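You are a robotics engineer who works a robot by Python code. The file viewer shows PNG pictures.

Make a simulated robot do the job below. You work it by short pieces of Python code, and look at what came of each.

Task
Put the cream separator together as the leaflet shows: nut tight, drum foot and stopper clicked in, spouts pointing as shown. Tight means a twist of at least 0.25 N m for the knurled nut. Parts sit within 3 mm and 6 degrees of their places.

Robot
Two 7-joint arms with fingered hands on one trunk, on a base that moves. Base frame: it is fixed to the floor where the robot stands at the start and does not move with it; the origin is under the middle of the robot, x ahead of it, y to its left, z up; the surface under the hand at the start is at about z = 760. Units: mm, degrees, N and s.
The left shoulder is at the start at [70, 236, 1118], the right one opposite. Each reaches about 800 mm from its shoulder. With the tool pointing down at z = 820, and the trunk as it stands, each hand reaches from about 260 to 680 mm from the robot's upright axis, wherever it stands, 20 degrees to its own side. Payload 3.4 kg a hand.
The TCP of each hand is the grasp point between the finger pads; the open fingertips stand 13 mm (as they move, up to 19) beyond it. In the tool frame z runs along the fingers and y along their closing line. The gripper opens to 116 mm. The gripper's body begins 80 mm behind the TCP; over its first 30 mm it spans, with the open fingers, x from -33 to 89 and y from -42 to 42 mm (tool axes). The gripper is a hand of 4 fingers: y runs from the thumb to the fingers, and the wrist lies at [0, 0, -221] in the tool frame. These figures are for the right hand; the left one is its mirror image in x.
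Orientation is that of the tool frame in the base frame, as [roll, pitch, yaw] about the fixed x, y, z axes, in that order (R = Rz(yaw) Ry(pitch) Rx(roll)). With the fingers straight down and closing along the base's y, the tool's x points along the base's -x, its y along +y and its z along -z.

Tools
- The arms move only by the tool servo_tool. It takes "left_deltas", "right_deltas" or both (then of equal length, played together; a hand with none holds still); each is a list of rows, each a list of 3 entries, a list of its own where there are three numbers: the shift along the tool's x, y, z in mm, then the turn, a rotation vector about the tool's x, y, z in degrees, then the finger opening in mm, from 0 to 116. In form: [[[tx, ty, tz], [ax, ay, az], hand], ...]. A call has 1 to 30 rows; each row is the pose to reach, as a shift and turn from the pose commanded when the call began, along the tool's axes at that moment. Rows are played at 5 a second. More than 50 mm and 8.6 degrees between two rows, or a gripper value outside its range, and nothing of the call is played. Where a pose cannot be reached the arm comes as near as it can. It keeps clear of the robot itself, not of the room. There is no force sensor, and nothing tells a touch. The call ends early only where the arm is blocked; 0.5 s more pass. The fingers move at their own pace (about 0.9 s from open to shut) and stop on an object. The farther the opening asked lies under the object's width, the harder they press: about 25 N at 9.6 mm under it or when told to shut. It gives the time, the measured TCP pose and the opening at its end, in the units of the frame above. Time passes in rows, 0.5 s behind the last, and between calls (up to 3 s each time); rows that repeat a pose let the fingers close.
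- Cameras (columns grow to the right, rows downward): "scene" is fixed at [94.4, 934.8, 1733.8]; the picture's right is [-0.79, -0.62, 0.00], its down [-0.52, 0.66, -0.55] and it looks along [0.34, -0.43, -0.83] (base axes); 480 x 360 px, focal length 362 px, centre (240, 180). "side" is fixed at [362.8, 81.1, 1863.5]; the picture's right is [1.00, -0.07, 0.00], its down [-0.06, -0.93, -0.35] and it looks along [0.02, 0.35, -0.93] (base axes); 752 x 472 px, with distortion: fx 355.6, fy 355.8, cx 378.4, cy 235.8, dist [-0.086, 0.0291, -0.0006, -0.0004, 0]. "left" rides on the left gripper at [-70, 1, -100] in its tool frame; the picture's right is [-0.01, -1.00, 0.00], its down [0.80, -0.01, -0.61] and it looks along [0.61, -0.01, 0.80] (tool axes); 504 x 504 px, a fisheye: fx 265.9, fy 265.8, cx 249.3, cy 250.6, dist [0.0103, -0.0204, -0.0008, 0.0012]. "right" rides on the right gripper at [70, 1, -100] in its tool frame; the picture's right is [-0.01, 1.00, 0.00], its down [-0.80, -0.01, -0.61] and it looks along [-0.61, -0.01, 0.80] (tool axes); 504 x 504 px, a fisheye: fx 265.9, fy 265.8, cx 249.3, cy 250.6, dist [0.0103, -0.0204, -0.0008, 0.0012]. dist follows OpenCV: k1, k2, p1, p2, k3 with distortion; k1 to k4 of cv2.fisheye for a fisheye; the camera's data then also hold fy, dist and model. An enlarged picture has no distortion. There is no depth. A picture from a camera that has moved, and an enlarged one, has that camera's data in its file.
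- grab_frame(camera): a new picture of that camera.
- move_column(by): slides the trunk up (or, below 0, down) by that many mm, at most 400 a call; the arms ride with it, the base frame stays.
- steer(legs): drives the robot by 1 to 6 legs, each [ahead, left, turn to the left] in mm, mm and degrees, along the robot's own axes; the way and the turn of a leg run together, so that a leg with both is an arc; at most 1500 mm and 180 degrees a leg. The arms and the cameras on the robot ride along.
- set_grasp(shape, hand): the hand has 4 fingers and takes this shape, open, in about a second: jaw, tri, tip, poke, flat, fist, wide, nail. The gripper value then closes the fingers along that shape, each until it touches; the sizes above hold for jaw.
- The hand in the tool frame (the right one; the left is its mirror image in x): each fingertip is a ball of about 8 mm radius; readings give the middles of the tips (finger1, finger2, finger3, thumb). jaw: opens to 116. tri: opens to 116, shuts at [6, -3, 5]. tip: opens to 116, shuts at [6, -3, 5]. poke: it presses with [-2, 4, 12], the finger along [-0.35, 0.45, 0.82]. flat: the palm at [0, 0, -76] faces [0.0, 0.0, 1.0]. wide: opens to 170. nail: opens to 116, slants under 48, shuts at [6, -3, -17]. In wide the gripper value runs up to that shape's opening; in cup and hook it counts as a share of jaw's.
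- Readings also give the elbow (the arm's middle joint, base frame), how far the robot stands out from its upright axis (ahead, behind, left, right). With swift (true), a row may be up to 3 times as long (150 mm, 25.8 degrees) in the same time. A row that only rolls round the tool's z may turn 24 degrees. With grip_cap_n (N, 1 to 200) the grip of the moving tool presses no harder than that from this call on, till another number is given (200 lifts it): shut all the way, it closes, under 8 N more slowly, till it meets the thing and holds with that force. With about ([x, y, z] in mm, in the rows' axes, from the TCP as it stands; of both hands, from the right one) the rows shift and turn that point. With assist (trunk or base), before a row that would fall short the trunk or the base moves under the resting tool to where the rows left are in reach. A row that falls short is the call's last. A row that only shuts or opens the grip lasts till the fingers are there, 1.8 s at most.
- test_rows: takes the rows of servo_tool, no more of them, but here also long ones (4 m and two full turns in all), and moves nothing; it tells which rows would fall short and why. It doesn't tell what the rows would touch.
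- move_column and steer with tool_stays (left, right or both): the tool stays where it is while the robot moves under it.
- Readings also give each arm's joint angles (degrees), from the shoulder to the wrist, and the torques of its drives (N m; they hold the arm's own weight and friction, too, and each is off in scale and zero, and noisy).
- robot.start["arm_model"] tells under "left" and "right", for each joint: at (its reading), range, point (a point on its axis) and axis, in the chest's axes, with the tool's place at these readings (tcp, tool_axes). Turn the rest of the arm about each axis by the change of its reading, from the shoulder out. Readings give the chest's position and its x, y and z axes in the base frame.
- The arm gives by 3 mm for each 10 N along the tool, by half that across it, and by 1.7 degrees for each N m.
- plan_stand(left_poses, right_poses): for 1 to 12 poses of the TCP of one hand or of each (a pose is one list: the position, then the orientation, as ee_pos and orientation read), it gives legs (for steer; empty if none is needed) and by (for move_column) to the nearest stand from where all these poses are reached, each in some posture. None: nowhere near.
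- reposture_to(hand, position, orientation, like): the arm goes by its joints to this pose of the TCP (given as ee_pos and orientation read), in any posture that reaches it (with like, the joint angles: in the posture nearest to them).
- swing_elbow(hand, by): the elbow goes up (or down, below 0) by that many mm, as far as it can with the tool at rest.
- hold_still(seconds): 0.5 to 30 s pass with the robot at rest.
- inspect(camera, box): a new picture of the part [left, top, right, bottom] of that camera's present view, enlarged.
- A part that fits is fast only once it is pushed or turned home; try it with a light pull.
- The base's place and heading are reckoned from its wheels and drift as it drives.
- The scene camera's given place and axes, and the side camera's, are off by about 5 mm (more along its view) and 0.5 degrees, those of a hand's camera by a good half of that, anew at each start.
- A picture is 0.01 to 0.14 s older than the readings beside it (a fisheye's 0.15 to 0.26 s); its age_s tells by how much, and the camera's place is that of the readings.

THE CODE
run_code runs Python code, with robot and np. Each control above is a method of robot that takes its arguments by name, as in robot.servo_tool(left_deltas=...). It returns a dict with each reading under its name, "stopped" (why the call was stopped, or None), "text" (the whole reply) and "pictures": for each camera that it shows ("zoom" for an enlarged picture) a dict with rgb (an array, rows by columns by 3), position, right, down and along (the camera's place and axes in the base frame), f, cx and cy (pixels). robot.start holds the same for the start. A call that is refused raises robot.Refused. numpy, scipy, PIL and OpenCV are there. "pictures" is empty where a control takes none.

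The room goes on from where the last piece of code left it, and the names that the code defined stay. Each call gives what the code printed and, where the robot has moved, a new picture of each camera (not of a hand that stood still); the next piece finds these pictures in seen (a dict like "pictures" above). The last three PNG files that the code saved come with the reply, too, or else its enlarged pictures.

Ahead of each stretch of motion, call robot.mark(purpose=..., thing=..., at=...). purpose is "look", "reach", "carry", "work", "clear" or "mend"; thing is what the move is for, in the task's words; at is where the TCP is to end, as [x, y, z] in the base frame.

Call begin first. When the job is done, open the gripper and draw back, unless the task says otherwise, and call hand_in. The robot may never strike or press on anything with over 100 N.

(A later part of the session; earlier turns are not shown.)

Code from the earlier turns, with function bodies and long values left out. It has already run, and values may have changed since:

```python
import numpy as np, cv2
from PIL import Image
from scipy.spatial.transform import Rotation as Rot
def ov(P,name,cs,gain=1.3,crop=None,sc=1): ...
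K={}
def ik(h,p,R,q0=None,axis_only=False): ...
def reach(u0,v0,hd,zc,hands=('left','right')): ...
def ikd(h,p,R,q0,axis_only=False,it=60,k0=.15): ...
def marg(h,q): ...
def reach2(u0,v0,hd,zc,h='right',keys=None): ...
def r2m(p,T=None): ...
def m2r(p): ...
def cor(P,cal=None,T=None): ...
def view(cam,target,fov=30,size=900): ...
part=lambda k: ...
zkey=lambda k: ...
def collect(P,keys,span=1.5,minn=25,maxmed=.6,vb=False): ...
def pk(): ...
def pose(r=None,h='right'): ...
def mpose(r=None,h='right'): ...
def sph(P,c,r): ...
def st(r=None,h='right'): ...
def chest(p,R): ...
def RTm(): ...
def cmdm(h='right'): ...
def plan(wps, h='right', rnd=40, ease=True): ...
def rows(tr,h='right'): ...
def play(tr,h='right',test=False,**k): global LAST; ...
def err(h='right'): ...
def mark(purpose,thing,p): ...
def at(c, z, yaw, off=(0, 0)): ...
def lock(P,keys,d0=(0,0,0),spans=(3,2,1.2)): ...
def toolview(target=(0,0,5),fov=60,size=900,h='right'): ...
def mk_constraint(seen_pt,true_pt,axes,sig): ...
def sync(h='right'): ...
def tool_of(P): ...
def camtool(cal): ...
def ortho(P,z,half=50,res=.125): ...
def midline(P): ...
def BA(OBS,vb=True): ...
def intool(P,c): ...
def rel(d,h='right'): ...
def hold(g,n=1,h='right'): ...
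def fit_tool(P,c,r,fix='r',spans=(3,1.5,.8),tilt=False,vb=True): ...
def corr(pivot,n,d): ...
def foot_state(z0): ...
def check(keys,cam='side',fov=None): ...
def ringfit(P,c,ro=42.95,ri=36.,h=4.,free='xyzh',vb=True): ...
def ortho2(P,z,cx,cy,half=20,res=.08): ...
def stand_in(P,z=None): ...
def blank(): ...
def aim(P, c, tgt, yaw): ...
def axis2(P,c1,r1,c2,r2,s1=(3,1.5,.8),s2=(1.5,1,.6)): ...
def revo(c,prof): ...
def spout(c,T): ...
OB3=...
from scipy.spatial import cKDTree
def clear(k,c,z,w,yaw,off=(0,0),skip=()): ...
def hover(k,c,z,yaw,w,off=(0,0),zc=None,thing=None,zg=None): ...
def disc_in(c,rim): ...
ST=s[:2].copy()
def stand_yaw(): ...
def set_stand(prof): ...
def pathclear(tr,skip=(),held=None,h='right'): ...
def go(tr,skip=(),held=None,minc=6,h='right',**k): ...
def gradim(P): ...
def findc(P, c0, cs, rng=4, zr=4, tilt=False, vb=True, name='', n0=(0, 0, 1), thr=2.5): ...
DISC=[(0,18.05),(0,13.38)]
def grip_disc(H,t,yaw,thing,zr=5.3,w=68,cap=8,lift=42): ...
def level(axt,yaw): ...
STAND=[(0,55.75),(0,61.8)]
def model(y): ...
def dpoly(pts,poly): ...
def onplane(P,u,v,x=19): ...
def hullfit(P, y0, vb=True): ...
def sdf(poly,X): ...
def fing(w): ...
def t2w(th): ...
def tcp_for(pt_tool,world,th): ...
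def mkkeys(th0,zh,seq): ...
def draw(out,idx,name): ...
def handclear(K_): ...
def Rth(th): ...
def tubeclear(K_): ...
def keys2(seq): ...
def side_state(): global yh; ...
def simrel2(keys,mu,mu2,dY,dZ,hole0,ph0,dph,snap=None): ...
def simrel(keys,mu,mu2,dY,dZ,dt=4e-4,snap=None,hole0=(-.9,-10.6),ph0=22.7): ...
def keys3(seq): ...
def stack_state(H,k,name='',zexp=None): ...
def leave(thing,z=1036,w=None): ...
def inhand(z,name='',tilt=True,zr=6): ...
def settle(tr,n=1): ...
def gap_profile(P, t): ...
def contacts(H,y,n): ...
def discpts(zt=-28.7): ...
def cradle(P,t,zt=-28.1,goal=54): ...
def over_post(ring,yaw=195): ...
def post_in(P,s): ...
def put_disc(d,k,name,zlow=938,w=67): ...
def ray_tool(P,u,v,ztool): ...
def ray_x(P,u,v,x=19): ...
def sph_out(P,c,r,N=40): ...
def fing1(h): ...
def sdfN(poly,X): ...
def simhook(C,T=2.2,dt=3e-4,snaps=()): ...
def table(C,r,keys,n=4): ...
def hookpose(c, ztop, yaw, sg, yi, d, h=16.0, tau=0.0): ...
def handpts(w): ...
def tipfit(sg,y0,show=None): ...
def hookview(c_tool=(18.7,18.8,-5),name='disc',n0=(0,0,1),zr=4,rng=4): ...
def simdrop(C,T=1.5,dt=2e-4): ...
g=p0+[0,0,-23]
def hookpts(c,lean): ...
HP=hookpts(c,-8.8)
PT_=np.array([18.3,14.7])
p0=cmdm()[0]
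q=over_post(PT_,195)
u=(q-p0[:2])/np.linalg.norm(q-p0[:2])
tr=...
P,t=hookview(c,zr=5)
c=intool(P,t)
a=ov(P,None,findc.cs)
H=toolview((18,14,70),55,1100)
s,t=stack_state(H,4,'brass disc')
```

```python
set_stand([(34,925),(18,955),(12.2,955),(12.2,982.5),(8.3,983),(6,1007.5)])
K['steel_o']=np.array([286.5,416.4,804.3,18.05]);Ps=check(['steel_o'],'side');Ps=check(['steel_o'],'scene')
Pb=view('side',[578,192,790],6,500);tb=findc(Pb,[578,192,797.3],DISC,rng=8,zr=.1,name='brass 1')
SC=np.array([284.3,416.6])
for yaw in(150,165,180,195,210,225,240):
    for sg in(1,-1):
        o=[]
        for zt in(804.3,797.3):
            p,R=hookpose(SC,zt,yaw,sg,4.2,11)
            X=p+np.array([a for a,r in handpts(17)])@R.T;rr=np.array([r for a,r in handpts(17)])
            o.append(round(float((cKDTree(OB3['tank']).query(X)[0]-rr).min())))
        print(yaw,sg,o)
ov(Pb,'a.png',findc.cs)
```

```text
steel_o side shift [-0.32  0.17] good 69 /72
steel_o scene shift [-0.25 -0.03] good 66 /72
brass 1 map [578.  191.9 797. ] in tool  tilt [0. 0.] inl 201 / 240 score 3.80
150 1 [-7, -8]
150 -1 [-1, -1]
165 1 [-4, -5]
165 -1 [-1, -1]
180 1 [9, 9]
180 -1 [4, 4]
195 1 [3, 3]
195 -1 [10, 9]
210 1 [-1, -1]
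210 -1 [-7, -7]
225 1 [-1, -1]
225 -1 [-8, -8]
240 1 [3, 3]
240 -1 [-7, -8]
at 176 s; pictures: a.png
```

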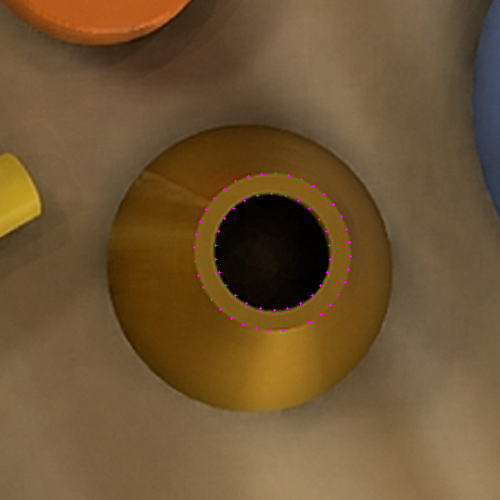

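```python
p0=cmdm()[0];pp,Rp=hookpose(SC,804.3+2.0,193,-1,3.5,-12,h=15.5)
mark('reach','steel disc',pp-[0,0,21])
tr=plan([(p0+[0,-12,14],None,20,20),(np.r_[pp[0]-5,p0[1]-115,1040],None,15,44),(np.r_[pp[0]-8,pp[1]+30,880],193,15,44),(pp+[-3,0,28],193,15,26),(pp,193,15,14)],rnd=[8,40,20,8])
go(settle(tr,2),skip=('steel',),minc=3.5)
P,t=hookview((19,19,17),'steel top',zr=5,rng=6);c=intool(P,t)
a,ia_=tipfit(1,15.2)
ov(P,'a.png',findc.cs)
```

```text
clearance {'stand': (8.0, 0), 'tank': (9.0, 13)}
t 180.3 stop None map [306.3 402.7 824.6] rpy [-179.9   -0.2 -166.6] w 15.8 [[18.4, 14.6, 5.4], [-19.8, 15.1, 3.6], [-19.1, -14.9, 4.2], [19.3, -15.2, 3.9]] q [48.4, 78.4, -89.0, 137.9, 53.6, -70.9, 11.5] chest [-59.1, 370.5, 1215.1]
   meas-cmd [-0.93  0.31  0.96] [-0.1   0.17  0.43] rows 16
steel top map [284.9 417.4 805.7] in tool [18.55 19.5  17.8 ] tilt [-0.9 -1.5] inl 157 / 240 score 3.18
   lean in tool: about x (top toward +y) -1.4, top toward +x 1.5
tip 1 [ 3.7 19.1 15.   7.6]
at 180 s; pictures: scene, right, side, a.png
```

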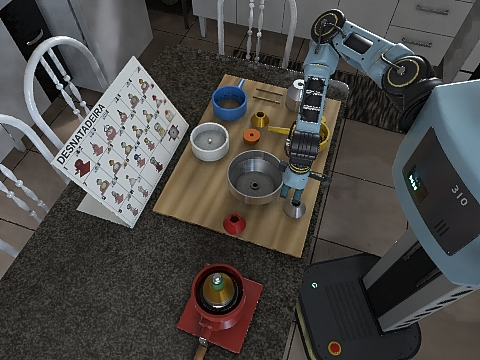

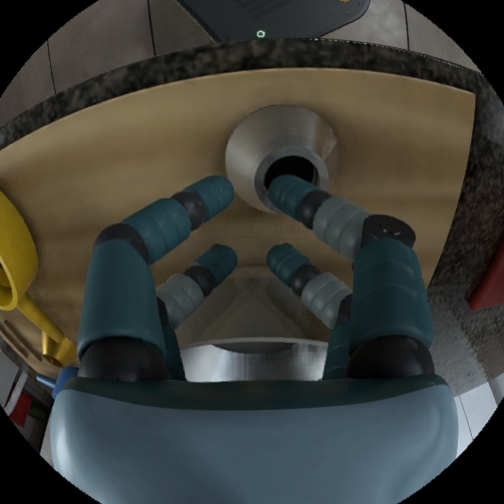

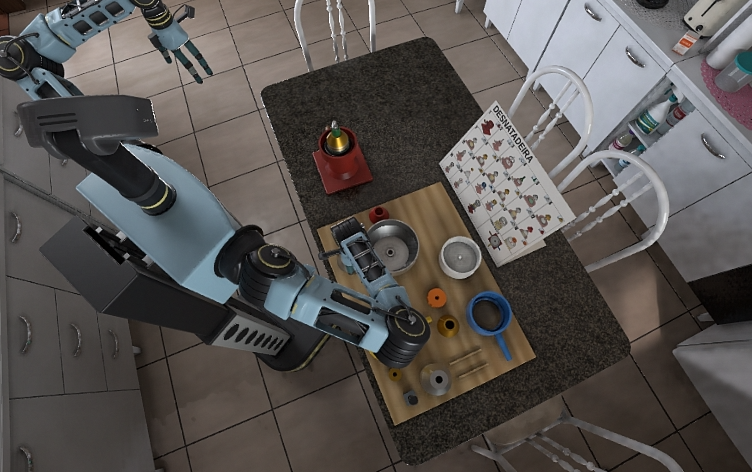

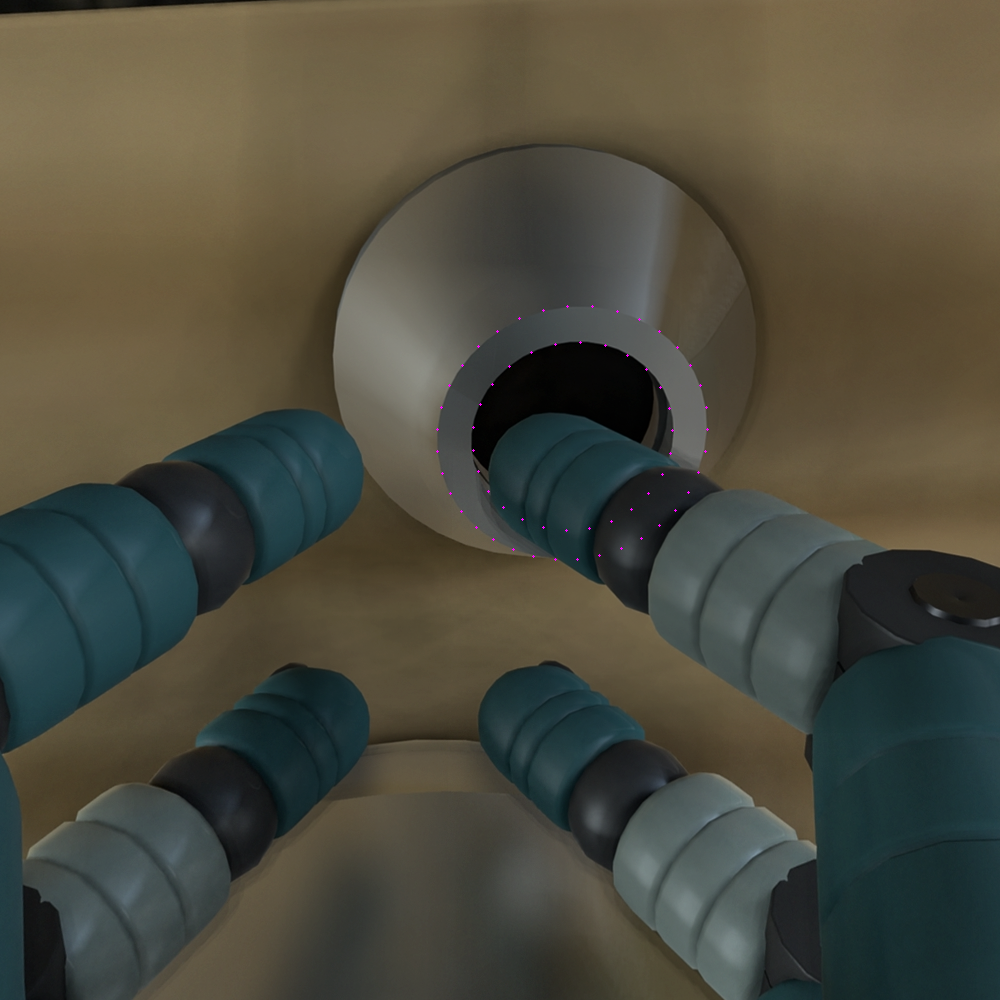

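```python
def hook_in(c,d,cap,dy=0):
    g=rel([c[0]-18.8,c[1]-19.7+dy,c[2]-5.3+d])
    g1=rel([c[0]-18.8,c[1]-19.2,5])
    play(settle(plan([(g1,None,None,5.5),(g,None,None,6)],rnd=1,ease=False),2))
    P,t=hookview((18.8,19.7,5.3-d));c=intool(P,t);print('depth',5.3-c[2])
    return P,t,c
P,t,c=hook_in(c,8.8,1.5)
a=ov(P,None,findc.cs);Image.fromarray(a).save('a.png')
if 7.5<5.3-c[2]<10.3:
    play(hold(2,3),grip_cap_n=1.5)
    P,t=hookview(c);a=ov(P,None,findc.cs);c=intool(P,t)
    p0=cmdm()[0]
    mark('carry','steel disc',np.r_[ST[:2],1026])
    play(settle(plan([(p0+[-1,0,16],None,None,6)]),1))
    P,t=hookview(c,zr=6);c=intool(P,t)
    Image.fromarray(np.hstack([a,ov(P,None,findc.cs)])).save('a.png')
```

```text
t 181.5 stop None map [306.9 402.9 803.3] rpy [-179.9   -0.2 -166.5] w 15.8 [[18.4, 14.6, 5.4], [-19.8, 15.1, 3.6], [-19.1, -14.9, 4.2], [19.3, -15.2, 3.9]] q [46.3, 76.1, -90.3, 134.6, 50.7, -68.7, 11.9] chest [-59.0, 370.5, 1215.1]
   meas-cmd [-0.71  0.62  0.96] [-0.1   0.17  0.53] rows 6
disc map [283.8 415.  804.4] in tool [19.37 18.34 -2.33] tilt [-0.3  0.2] inl 176 / 240 score 3.11
   lean in tool: about x (top toward +y) -0.0, top toward +x 0.4
depth 7.634890758505659
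t 182.9 stop None map [307.  402.9 803.2] rpy [-179.9   -0.2 -166.6] w 4.5 [[18.4, 11.2, 4.0], [-19.8, 7.5, 3.5], [-18.8, -8.0, 3.4], [19.2, -11.4, 4.2]] q [46.3, 76.1, -90.3, 134.6, 50.7, -68.7, 12.0] chest [-59.0, 370.5, 1215.1]
   meas-cmd [-0.61  0.62  0.86] [-0.1   0.17  0.43] rows 3
disc map [283.9 415.3 805.8] in tool [19.31 18.59 -3.86] tilt [-0.3  0. ] inl 173 / 240 score 3.05
   lean in tool: about x (top toward +y) -0.2, top toward +x 0.4
t 184.2 stop None map [306.5 402.7 818.1] rpy [-179.9   -0.2 -166.6] w 3.1 [[18.4, 11.2, 4.0], [-19.8, 7.5, 3.5], [-18.8, -8.0, 3.4], [19.0, -10.8, 4.5]] q [47.3, 77.9, -89.0, 137.3, 52.6, -70.4, 11.8] chest [-59.0, 370.5, 1215.1]
   meas-cmd [-0.11  0.44 -0.24] [-0.1   0.17  0.43] rows 5
disc map [283.1 415.1 820.5] in tool [19.83 18.86 -3.44] tilt [ 0.5 -1. ] inl 176 / 240 score 2.98
   lean in tool: about x (top toward +y) -1.4, top toward +x 0.1
at 184 s; pictures: scene, right, side, a.png
```

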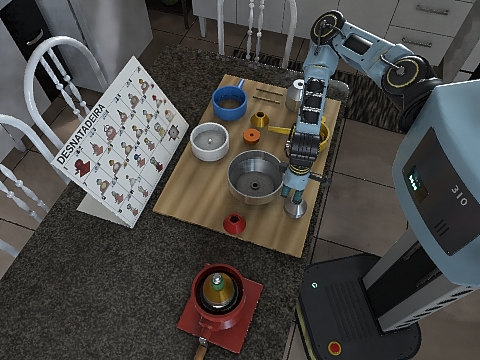

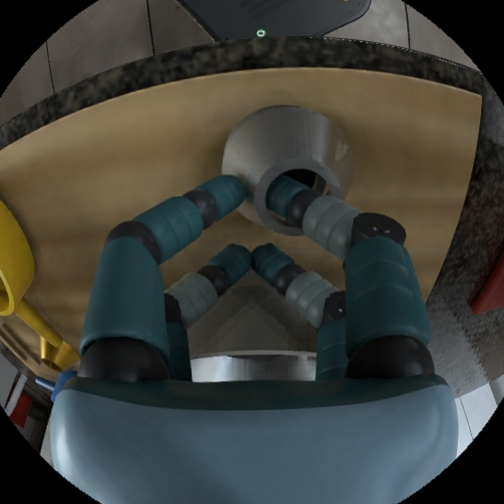

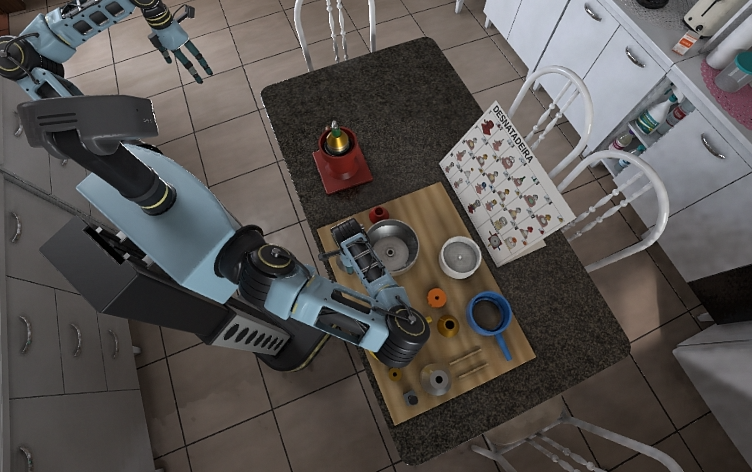

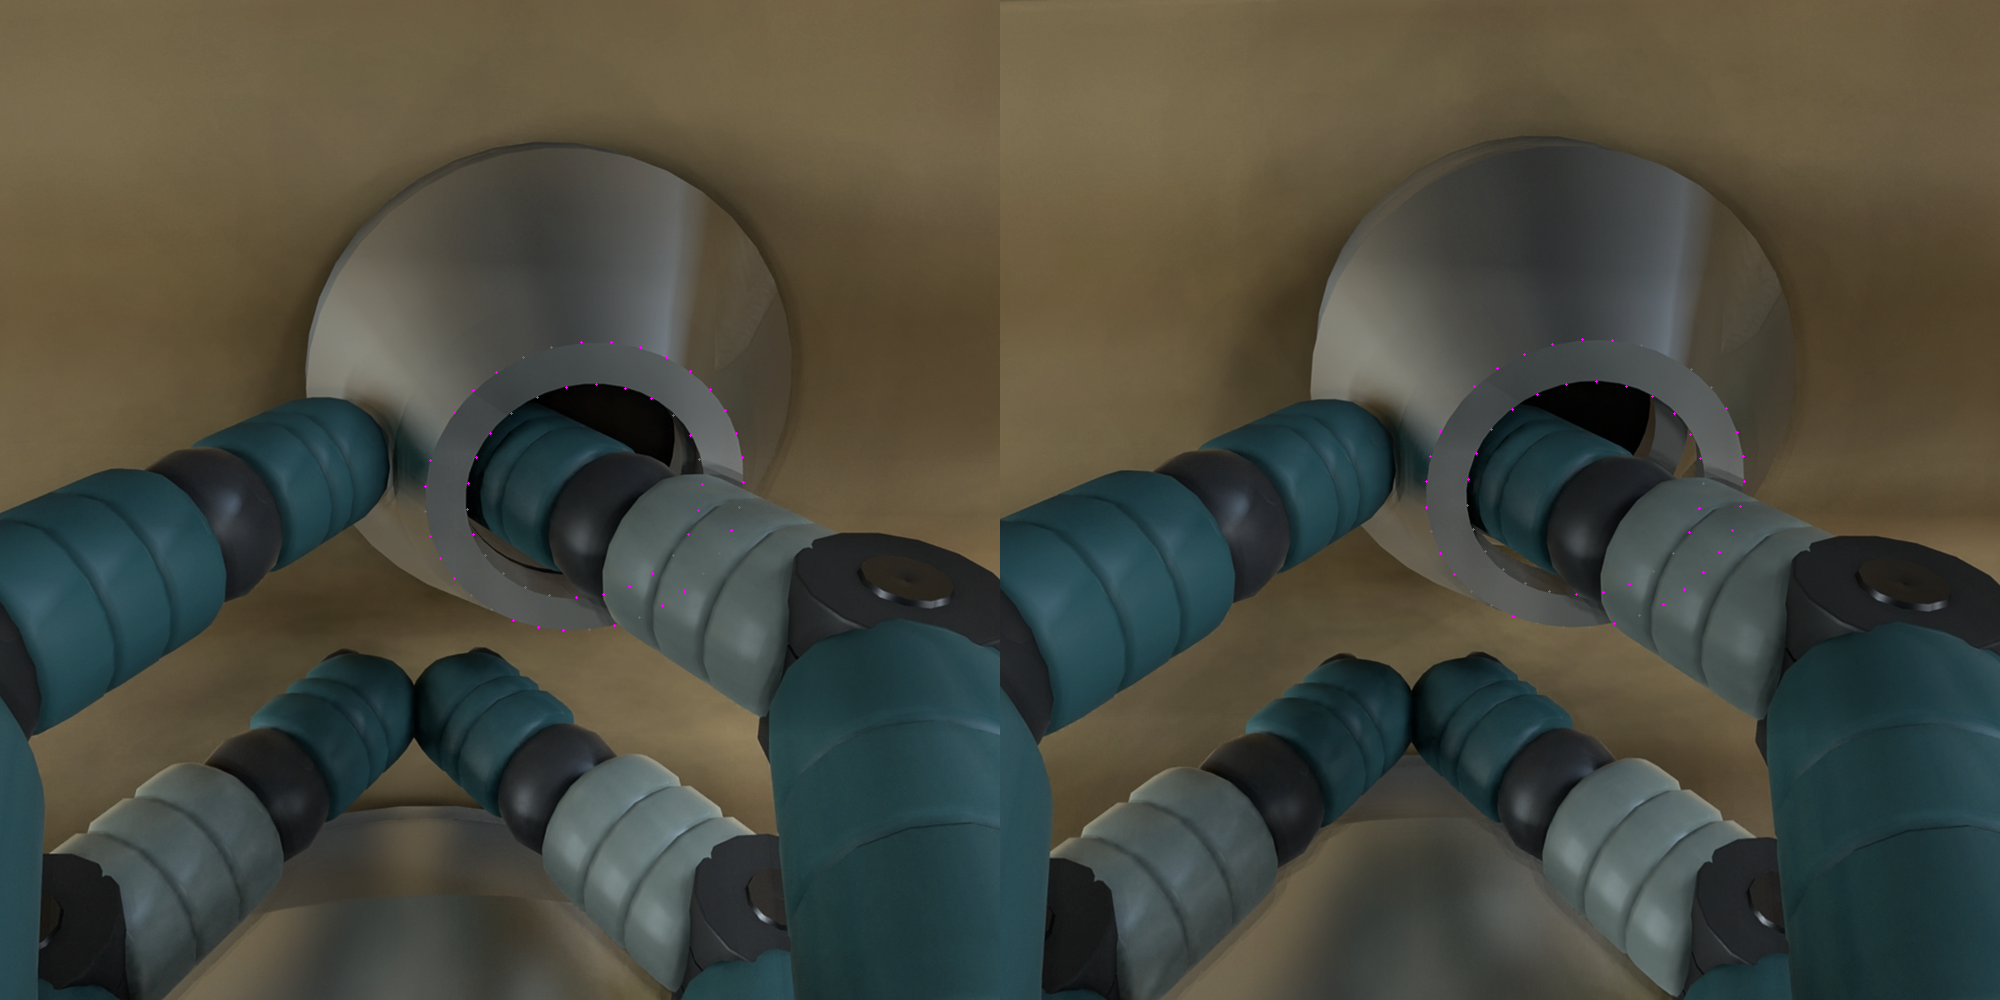

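```python
p,R=tool_of(P);lo=p+R@np.array([19.3,17.2,18.4])
tl=findc(P,lo,DISC+[(-28.9,33.85)],rng=2.5,zr=3,name='lower disc');a0_=ov(P,None,findc.cs)
assert intool(P,tl)[2]>14
def to_post(c,name,via,skip):
    HP=hookpts(c,-8);q=over_post([18.6,15.2],195);p0=cmdm()[0];u=(q-via[-1][0][:2]);u/=np.linalg.norm(u)
    mark('carry',name,np.r_[q,1026])
    tr=plan(via+[(np.r_[q-u*125,1052],195,None,44),(np.r_[q,1052],195,None,32),(np.r_[q,1026.2],195,None,11)],rnd=[20]*len(via)+[50,8])
    cl=pathclear(tr[:-3],skip,HP);print(cl);assert cl['stand'][0]>12
    go(settle(tr,2),skip=skip+('stand',),held=HP,grip_cap_n=4,minc=5)
    P,t=hookview(c-[0,0,2],zr=6);a=ov(P,None,findc.cs)
    H=toolview((18,14,70),70,1000);s=findc(H,K['stand_o'],STAND,rng=6,name='stand');pt=intool(H,s[:3]+[0,0,99.3]);print('post top in tool',pt.round(1))
    Image.fromarray(np.hstack([a,ov(H,None,findc.cs)])).save('a.png');return intool(P,t),pt
p0=cmdm()[0]
c,pt=to_post(c,'steel disc',[(p0+[-4,2,30],None,None,18),(p0+[-12,25,75],None,None,36)],('steel',))
Image.fromarray(a0_).save('b.png')
```

```text
lower disc map [284.7 414.4 796. ] in tool [18.29 17.95 21.07] tilt [0. 0.] inl 60 / 360 score 1.78
{'tank': (9.3, 0), 'stand': (23.5, 12)}
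clearance {'tank': (9.3, 0)}
t 188.5 stop None map [ 299.7  765.3 1025.8] rpy [-179.8   -0.3 -164.7] w 1.6 [[18.2, 8.8, 5.1], [-19.1, 5.8, 4.0], [-19.1, -6.5, 4.0], [18.5, -8.7, 4.1]] q [86.9, 7.6, -78.6, 64.4, 82.6, -98.5, -0.2] chest [-59.8, 372.0, 1215.9]
   meas-cmd [-1.43  1.74 -0.35] [-0.22  0.24  0.33] rows 19
disc map [ 276.7  775.  1028.9] in tool [19.71 16.35 -3.85] tilt [ 0.6 -8.5] inl 138 / 240 score 2.80
   lean in tool: about x (top toward +y) -8.6, top toward +x 2.0
stand map [278.3 773.  909.1] in tool [ 17.95  14.51 116.  ] tilt [0. 0.] inl 102 / 240 score 2.71
post top in tool [18.6 14.1 16.7]
at 189 s; pictures: scene, right, side, a.png, b.png
```

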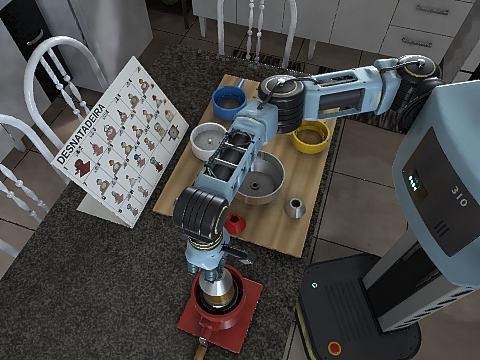

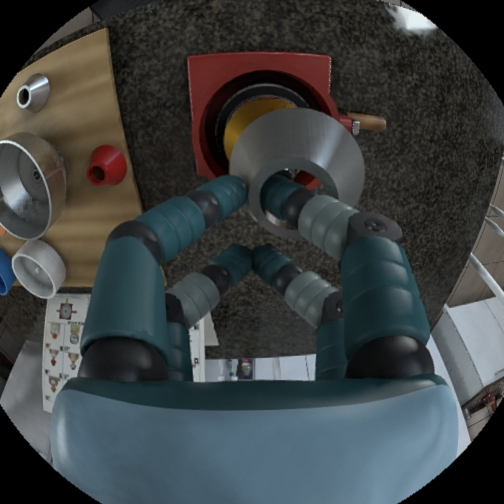

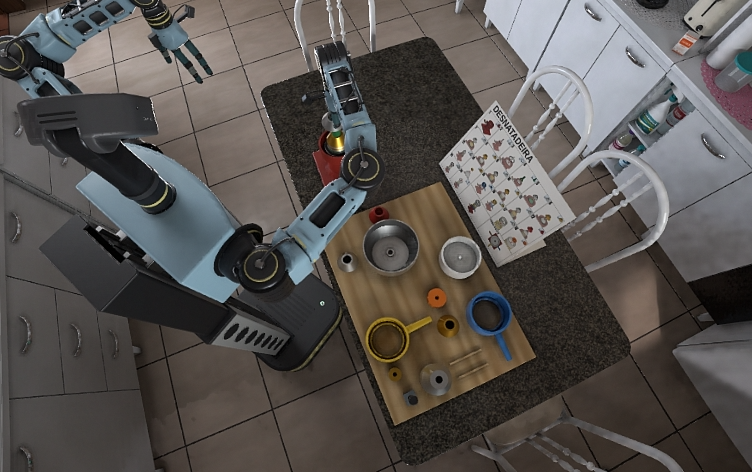

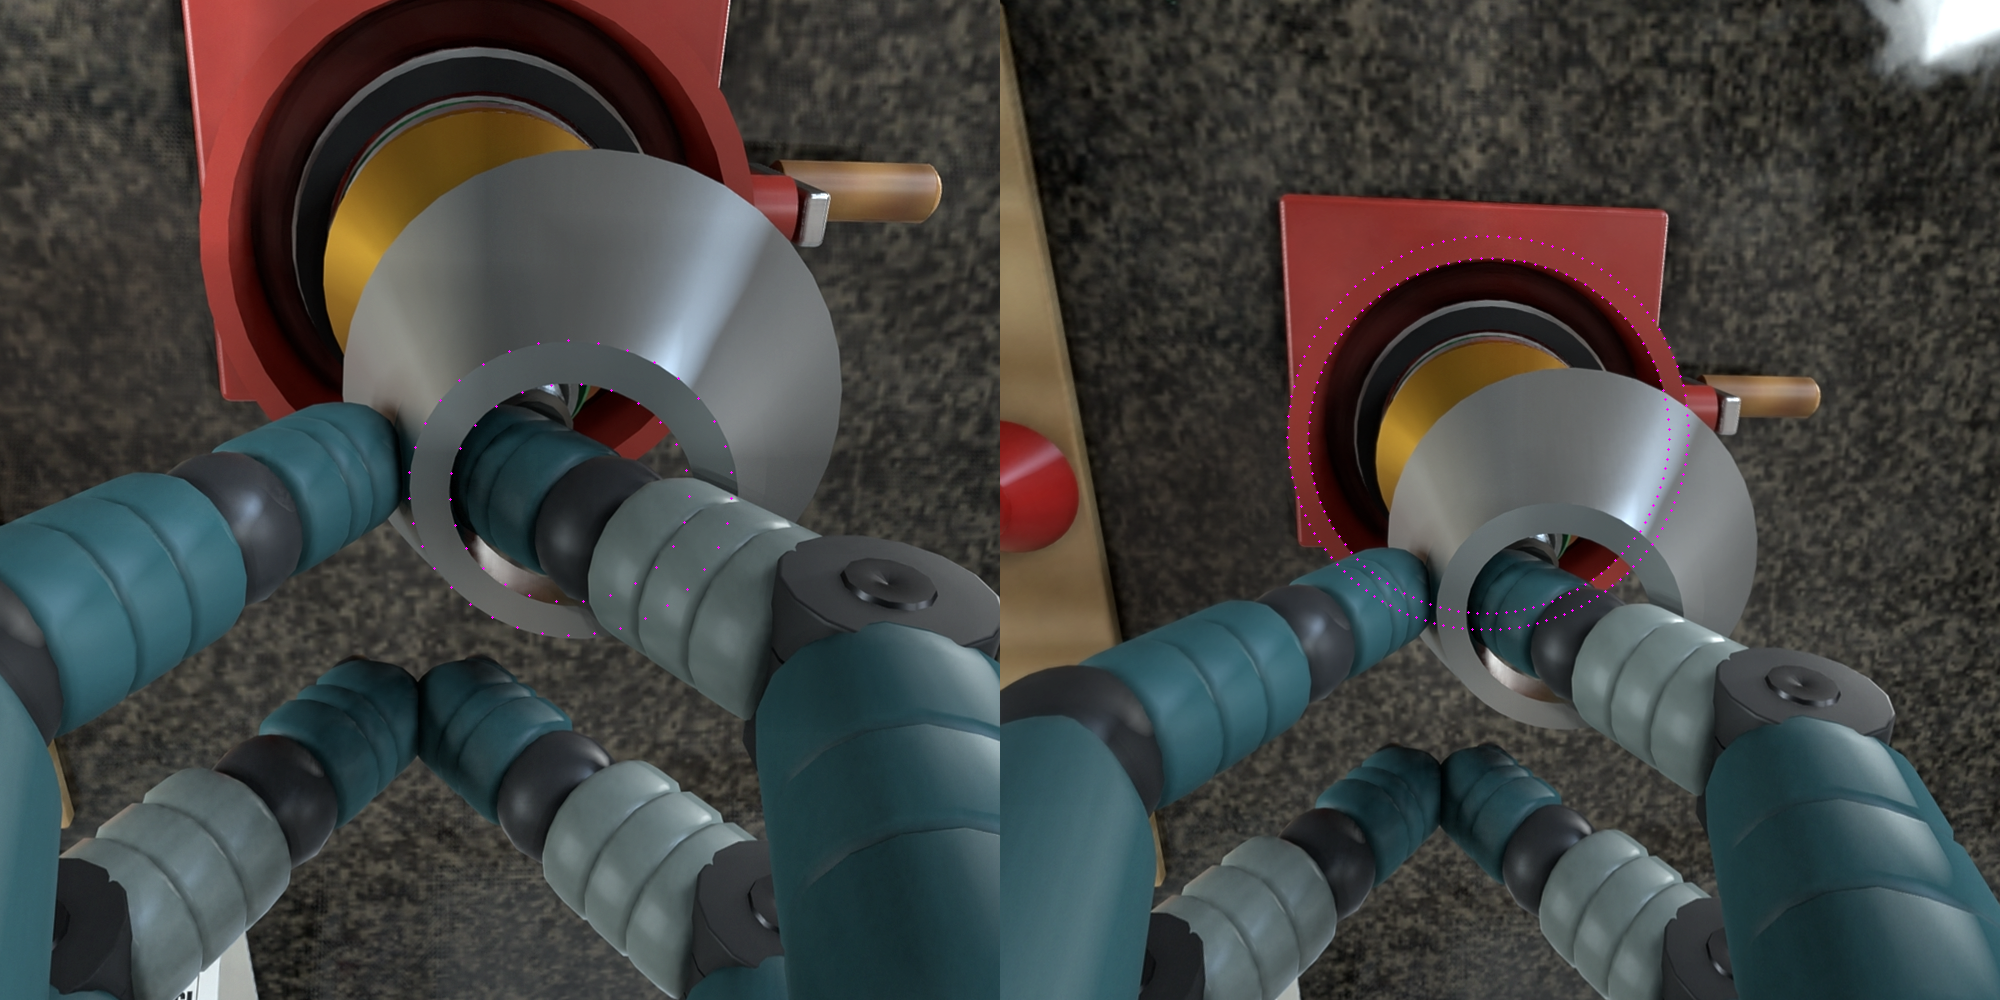

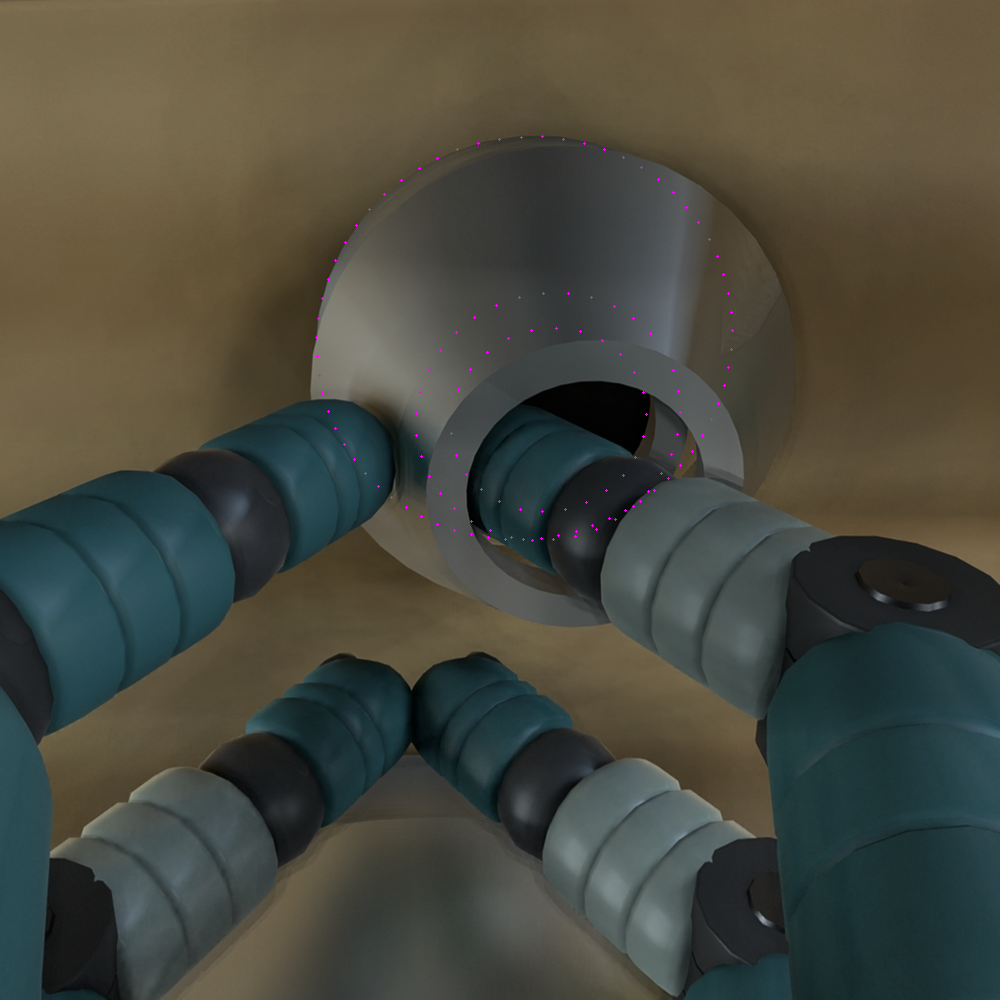

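```python
def drop(k,name):
    mark('clear',name,cmdm()[0])
    play(hold(22,4))
    H=toolview((18,14,70),55,1100);s,t=stack_state(H,k,name);a=ov(H,None,findc.cs)
    findc(H,t,DISC+[(-28.9,33.85)],rng=1,zr=1,tilt=True,name='tilt');Image.fromarray(a).save('a.png')
    set_stand([(34,t[2]-s[2]+908.2-28.9),(18,t[2]-s[2]+908.2),(12.2,t[2]-s[2]+908.2),(12.2,982.5),(8.3,983),(6,1007.5)])
drop(5,'steel disc')
for nm,c_ in(('brass 1',[578,192,797.3]),('steel 1',[286.5,416.4,797.3])):
    Pb=view('side',c_,6,500);tb=findc(Pb,c_,DISC,rng=8,zr=.1,name=nm)
```

```text
t 190.1 stop None map [ 301.6  764.7 1026.5] rpy [-179.8   -0.3 -164.7] w 22.8 [[18.8, 19.8, 3.8], [-19.1, 18.9, 4.8], [-19.5, -19.7, 3.9], [18.3, -19.8, 3.9]] q [86.9, 7.9, -78.5, 65.0, 82.6, -98.6, 0.1] chest [-59.8, 371.9, 1215.9]
   meas-cmd [0.46 1.12 0.35] [-0.22  0.24  0.33] rows 4
stand map [279.2 773.3 908.6] in tool [ 17.47  15.67 116.44] tilt [0. 0.] inl 164 / 240 score 3.11
steel disc map [279.  773.8 961.4] in tool [17.75 15.92 63.58] tilt [0. 0.] inl 233 / 360 score 3.51
top-stand [-0.1  0.4 52.9] expected 53.2
tilt map [279.  773.8 961.4] in tool [17.77 15.99 63.61] tilt [-0.1  0.2] inl 233 / 360 score 3.51
brass 1 map [578.  191.9 797.1] in tool  tilt [0. 0.] inl 201 / 240 score 3.81
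steel 1 map [286.5 414.9 798.6] in tool  tilt [0. 0.] inl 221 / 240 score 3.95
at 190 s; pictures: scene, right, side, a.png
```

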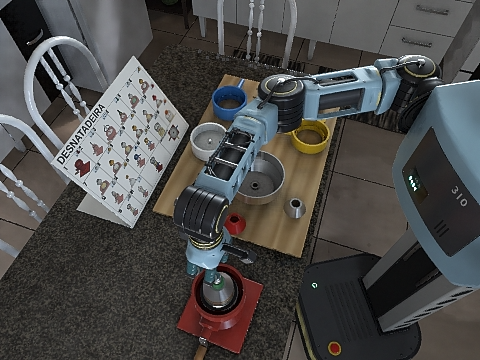

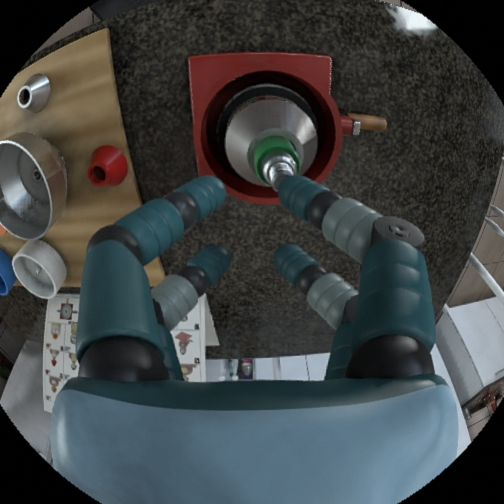

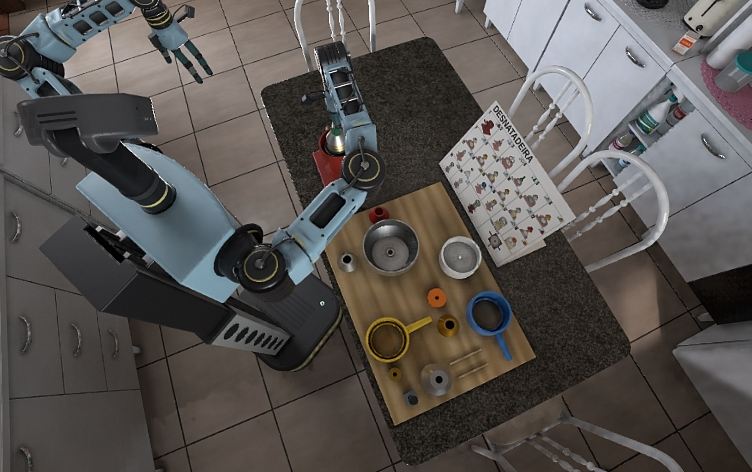

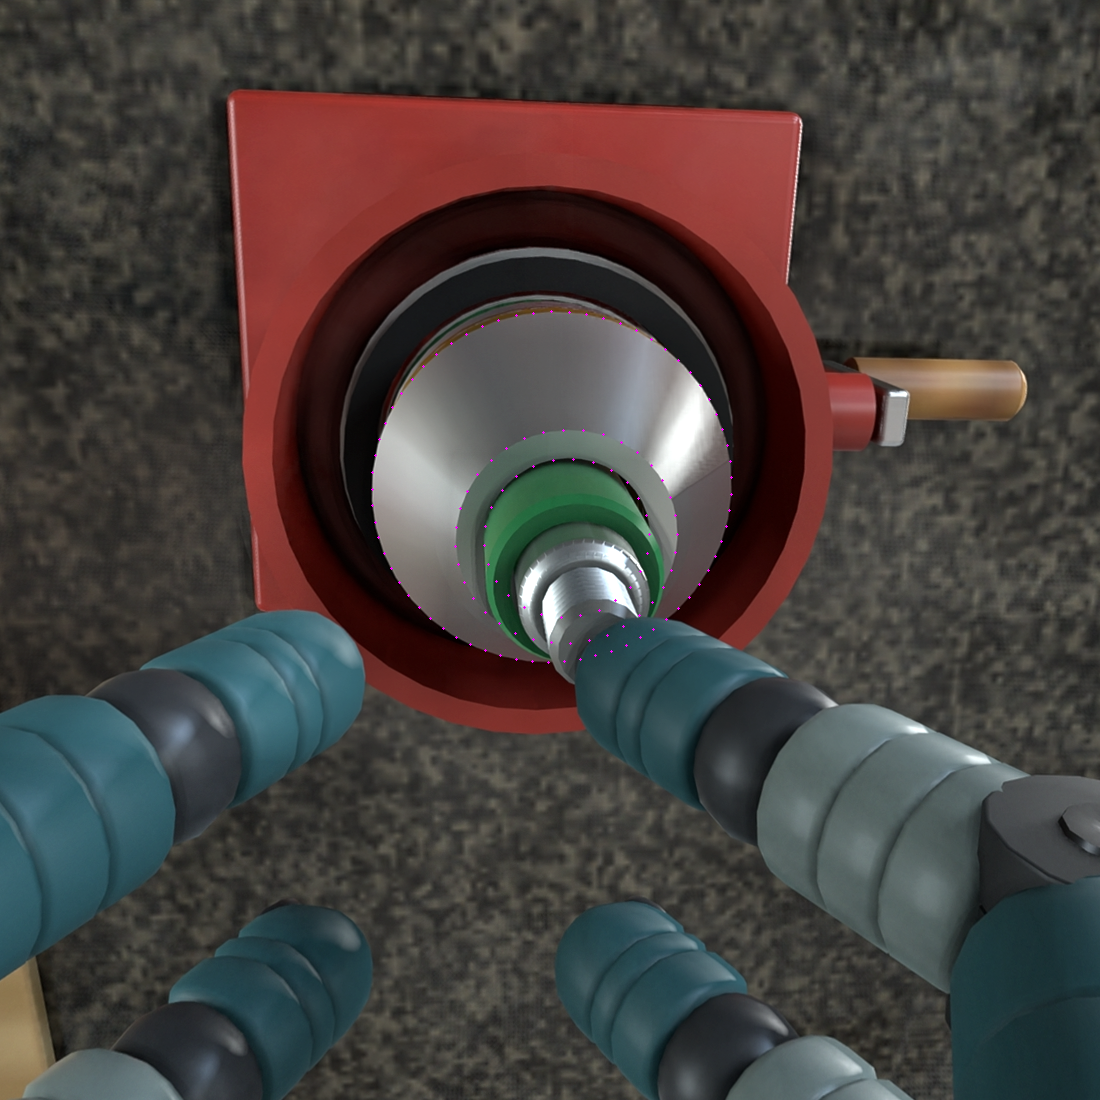

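```python
p0=cmdm()[0];pp,Rp=hookpose([575.8,191.4],797.3+2.3,195,-1,3.8,-12,h=15.5);u=(pp-p0)[:2];u/=np.linalg.norm(u)
mark('reach','brass disc',pp-[0,0,22])
tr=plan([(p0+np.r_[u*12,14],None,20,20),(np.r_[p0[:2]+u*115,1040],None,15,46),(np.r_[pp[:2]-u*45,885],195,15,46),(pp+[0,0,28],195,15,28),(pp,195,15,14)],rnd=[8,40,25,8])
go(settle(tr,2),skip=('brass',),minc=3.5)
P,t=hookview((19,19,17),'brass top',zr=5,rng=6);c=intool(P,t)
assert abs(c[0]-18.8)<4 and abs(c[1]-19.5)<4
P,t,c=hook_in(c,10.3,4)
a=ov(P,None,findc.cs);Image.fromarray(a).save('a.png')
assert 8<5.3-c[2]<13
play(hold(2,2),grip_cap_n=4)
p0=cmdm()[0]
mark('carry','brass disc',np.r_[ST[:2],1026])
play(plan([(p0+[0,0,20],None,None,8)]))
P,t=hookview(c-[0,0,1],zr=6);c=intool(P,t)
Image.fromarray(np.hstack([a,ov(P,None,findc.cs)])).save('a.png')
```

```text
clearance {'stand': (7.8, 0), 'blue': (14.2, 18)}
t 195.4 stop None map [599.9 178.6 816.9] rpy [-179.8   -0.3 -164.7] w 14.3 [[19.0, 14.8, 4.9], [-18.6, 16.2, 5.1], [-18.5, -14.9, 5.0], [19.3, -16.1, 5.2]] q [57.0, 96.8, -94.5, 81.5, 101.0, -54.2, -75.3] chest [-59.1, 369.0, 1212.3]
   meas-cmd [ 0.6   0.86 -0.04] [-0.22  0.24  0.33] rows 22
brass top map [576.2 192.9 798.7] in tool [19.44 20.09 16.84] tilt [-0.1  0.3] inl 163 / 240 score 3.25
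   lean in tool: about x (top toward +y) 0.2, top toward +x 0.3
t 196.6 stop None map [598.7 178.4 794.8] rpy [-179.9   -0.4 -164.6] w 14.3 [[19.0, 14.8, 4.9], [-18.6, 16.2, 5.1], [-18.5, -14.9, 5.0], [19.3, -16.1, 5.2]] q [55.2, 94.1, -96.3, 79.0, 102.4, -50.9, -76.0] chest [-59.0, 368.9, 1212.3]
   meas-cmd [ 0.13  0.44 -0.31] [-0.15  0.37  0.43] rows 6
disc map [575.9 190.9 797.7] in tool [18.66 17.68 -3.59] tilt [-0.1 -0.1] inl 176 / 240 score 3.06
   lean in tool: about x (top toward +y) -0.1, top toward +x 0.5
depth 8.888901631552617
t 197.7 stop None map [598.9 178.5 794.7] rpy [-179.8   -0.3 -164.7] w 1.3 [[19.9, 11.1, 5.3], [-19.6, 7.1, 3.9], [-19.4, -5.7, 4.9], [19.1, -8.4, 4.7]] q [55.2, 94.1, -96.3, 79.0, 102.4, -50.8, -75.9] chest [-58.9, 368.9, 1212.3]
   meas-cmd [ 0.23  0.54 -0.41] [-0.22  0.24  0.33] rows 2
t 198.9 stop None map [599.6 178.7 813.7] rpy [-179.8   -0.3 -164.7] w 0.8 [[19.4, 9.9, 5.0], [-19.6, 7.1, 3.9], [-18.5, -5.9, 4.0], [19.0, -7.9, 4.1]] q [56.2, 96.7, -94.1, 81.6, 101.0, -53.7, -75.1] chest [-58.9, 368.9, 1212.3]
   meas-cmd [ 1.02  0.75 -1.41] [-0.22  0.24  0.33] rows 3
disc map [577.2 191.7 821.1] in tool [17.67 20.06 -7.28] tilt [ 0.9 -4.2] inl 113 / 240 score 2.56
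   lean in tool: about x (top toward +y) -4.4, top toward +x 0.6
at 199 s; pictures: scene, right, side, a.png
```

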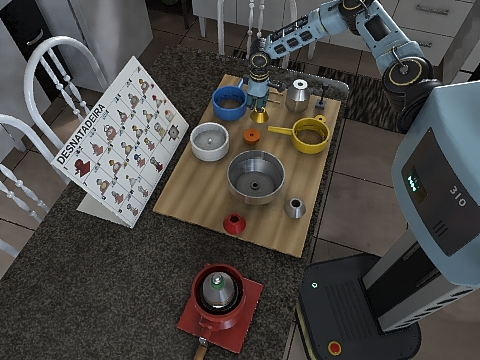

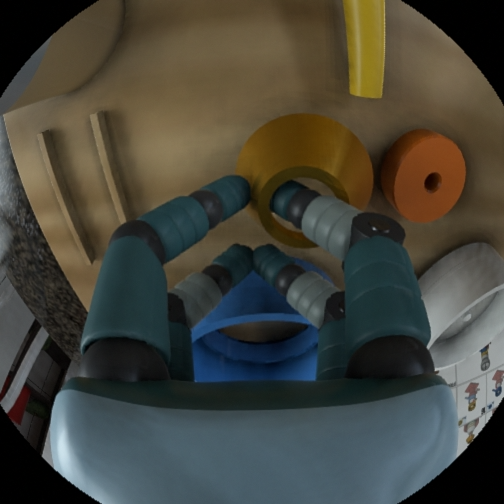

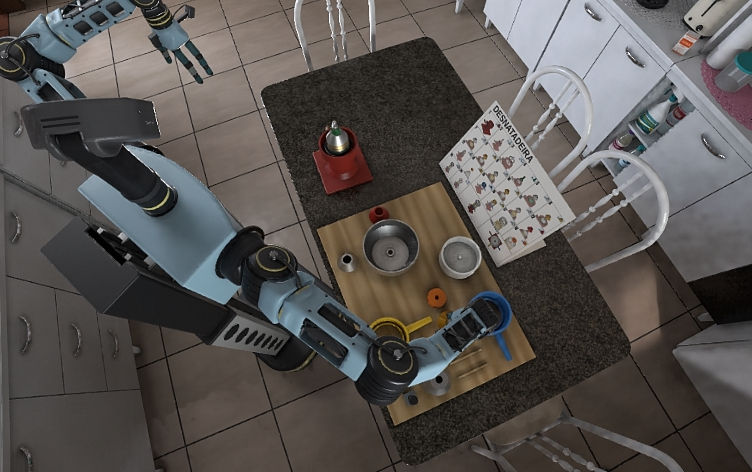

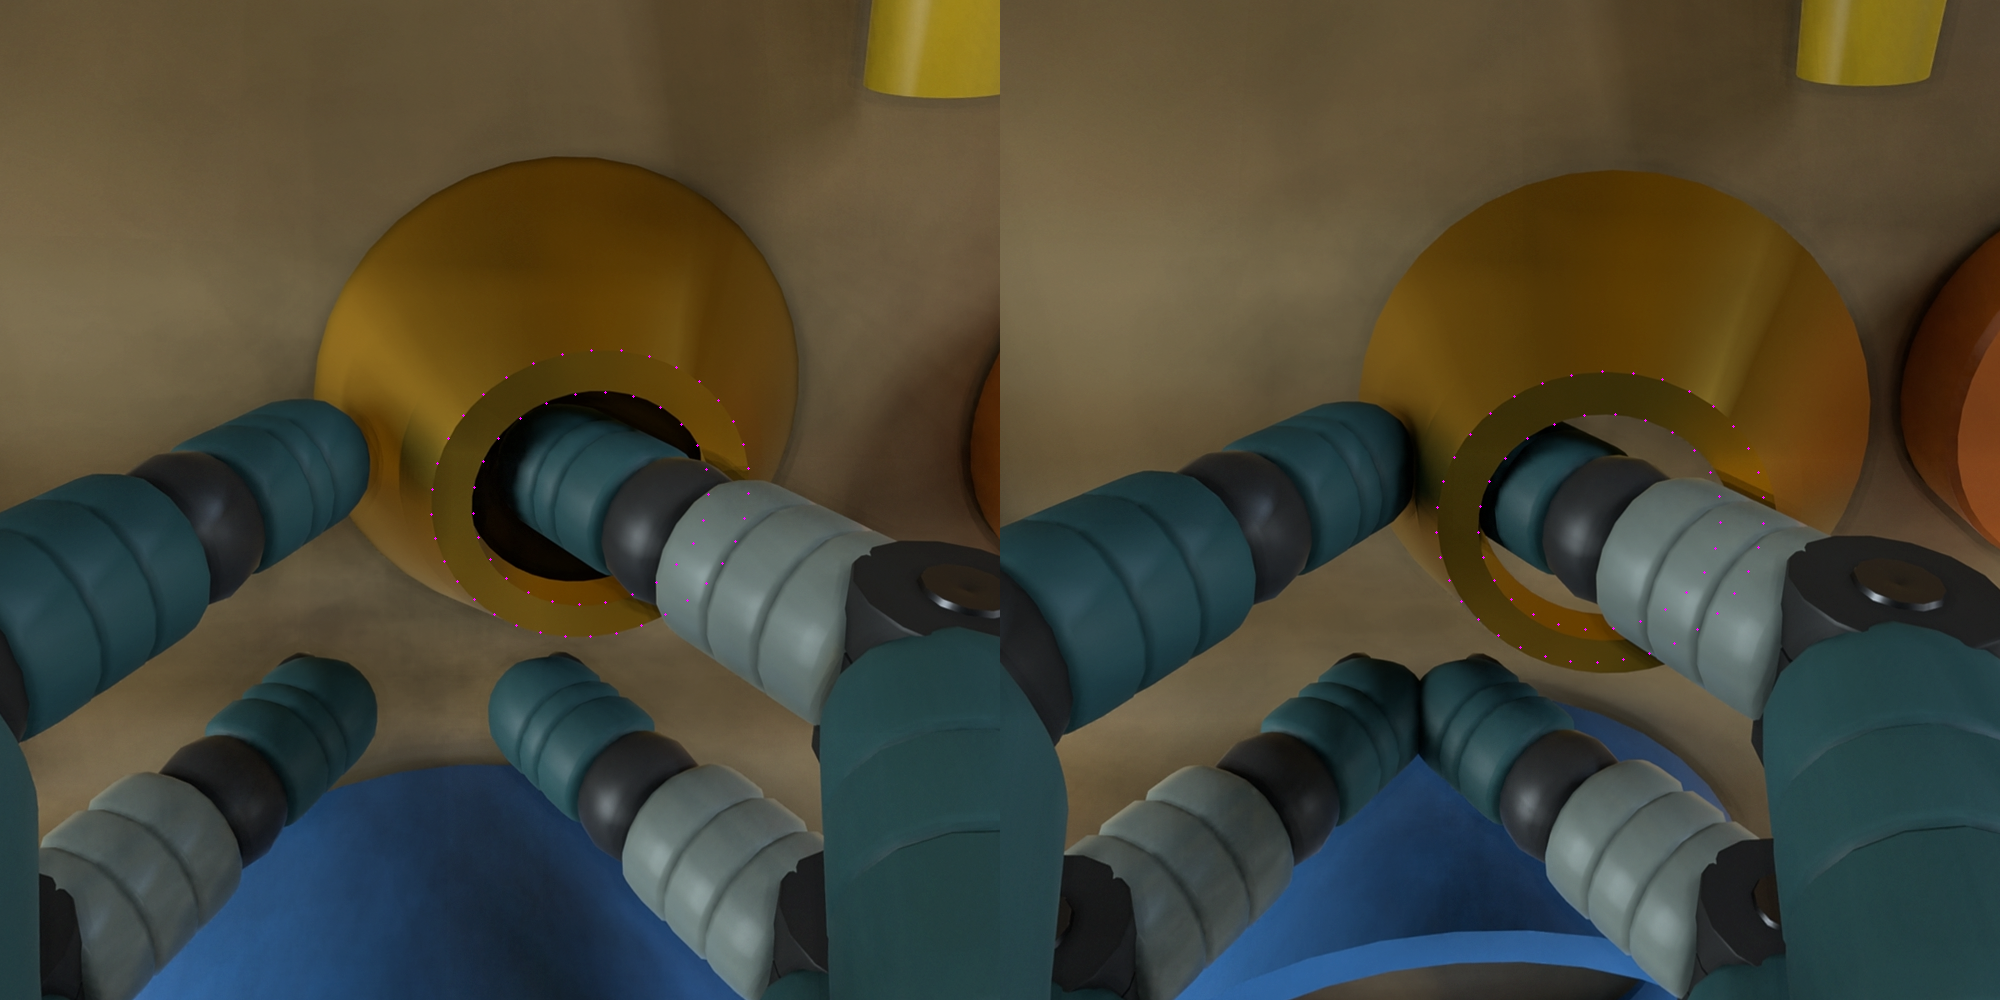

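```python
del OB3['brass']
p0=cmdm()[0]
c,pt=to_post(c,'brass disc',[(p0+[-3,0,45],None,None,24)],())
print(c,pt)
if abs(pt[0]-c[0])<2.5 and 12.5<pt[1]<16.5 and 14<pt[2]<18.5: drop(6,'brass disc')
```

```text
{'blue': (14.8, 0), 'yel': (17.3, 0), 'float': (26.0, 0), 'stand': (27.6, 17)}
clearance {'blue': (14.8, 0), 'yel': (17.3, 0), 'float': (26.0, 0)}
t 204.7 stop None map [ 301.3  763.4 1027.4] rpy [-179.9   -0.2 -164.8] w 0.0 [[19.4, 9.9, 5.0], [-19.6, 7.1, 3.9], [-18.5, -5.9, 4.0], [19.8, -7.8, 4.4]] q [87.7, 8.0, -79.4, 64.9, 83.7, -98.2, 0.2] chest [-59.9, 371.2, 1214.2]
   meas-cmd [ 0.15 -0.18  1.25] [-0.1   0.17  0.23] rows 24
disc map [ 279.7  778.6 1031.3] in tool [17.27 19.91 -5.96] tilt [-1.  -2.5] inl 104 / 240 score 2.62
   lean in tool: about x (top toward +y) -2.2, top toward +x 1.8
stand map [280.5 772.5 908.9] in tool [ 17.82  13.96 116.46] tilt [0. 0.] inl 102 / 240 score 2.59
post top in tool [18.1 13.9 17.2]
[17.2670481  19.91180805 -5.96025965] [18.07856694 13.88801632 17.16532697]
t 206.3 stop None map [ 301.2  763.3 1027.5] rpy [-179.9   -0.2 -164.8] w 22.5 [[19.1, 20.1, 4.0], [-19.6, 18.5, 4.2], [-19.3, -19.0, 5.4], [19.2, -19.7, 5.4]] q [87.8, 8.0, -79.4, 64.9, 83.7, -98.2, 0.1] chest [-60.0, 371.2, 1214.2]
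   meas-cmd [ 0.15 -0.28  1.35] [-0.1   0.17  0.23] rows 4
stand map [279.4 773.6 908.9] in tool [ 18.45  15.31 116.71] tilt [0. 0.] inl 168 / 240 score 3.14
brass disc map [279.8 773.2 968.2] in tool [18.35 14.81 57.42] tilt [0. 0.] inl 207 / 360 score 3.45
top-stand [ 0.4 -0.4 59.3] expected 60.2
tilt map [279.8 773.2 968.1] in tool [18.37 14.86 57.5 ] tilt [-0.1  0.1] inl 214 / 360 score 3.46
at 206 s; pictures: scene, right, side, a.png
```

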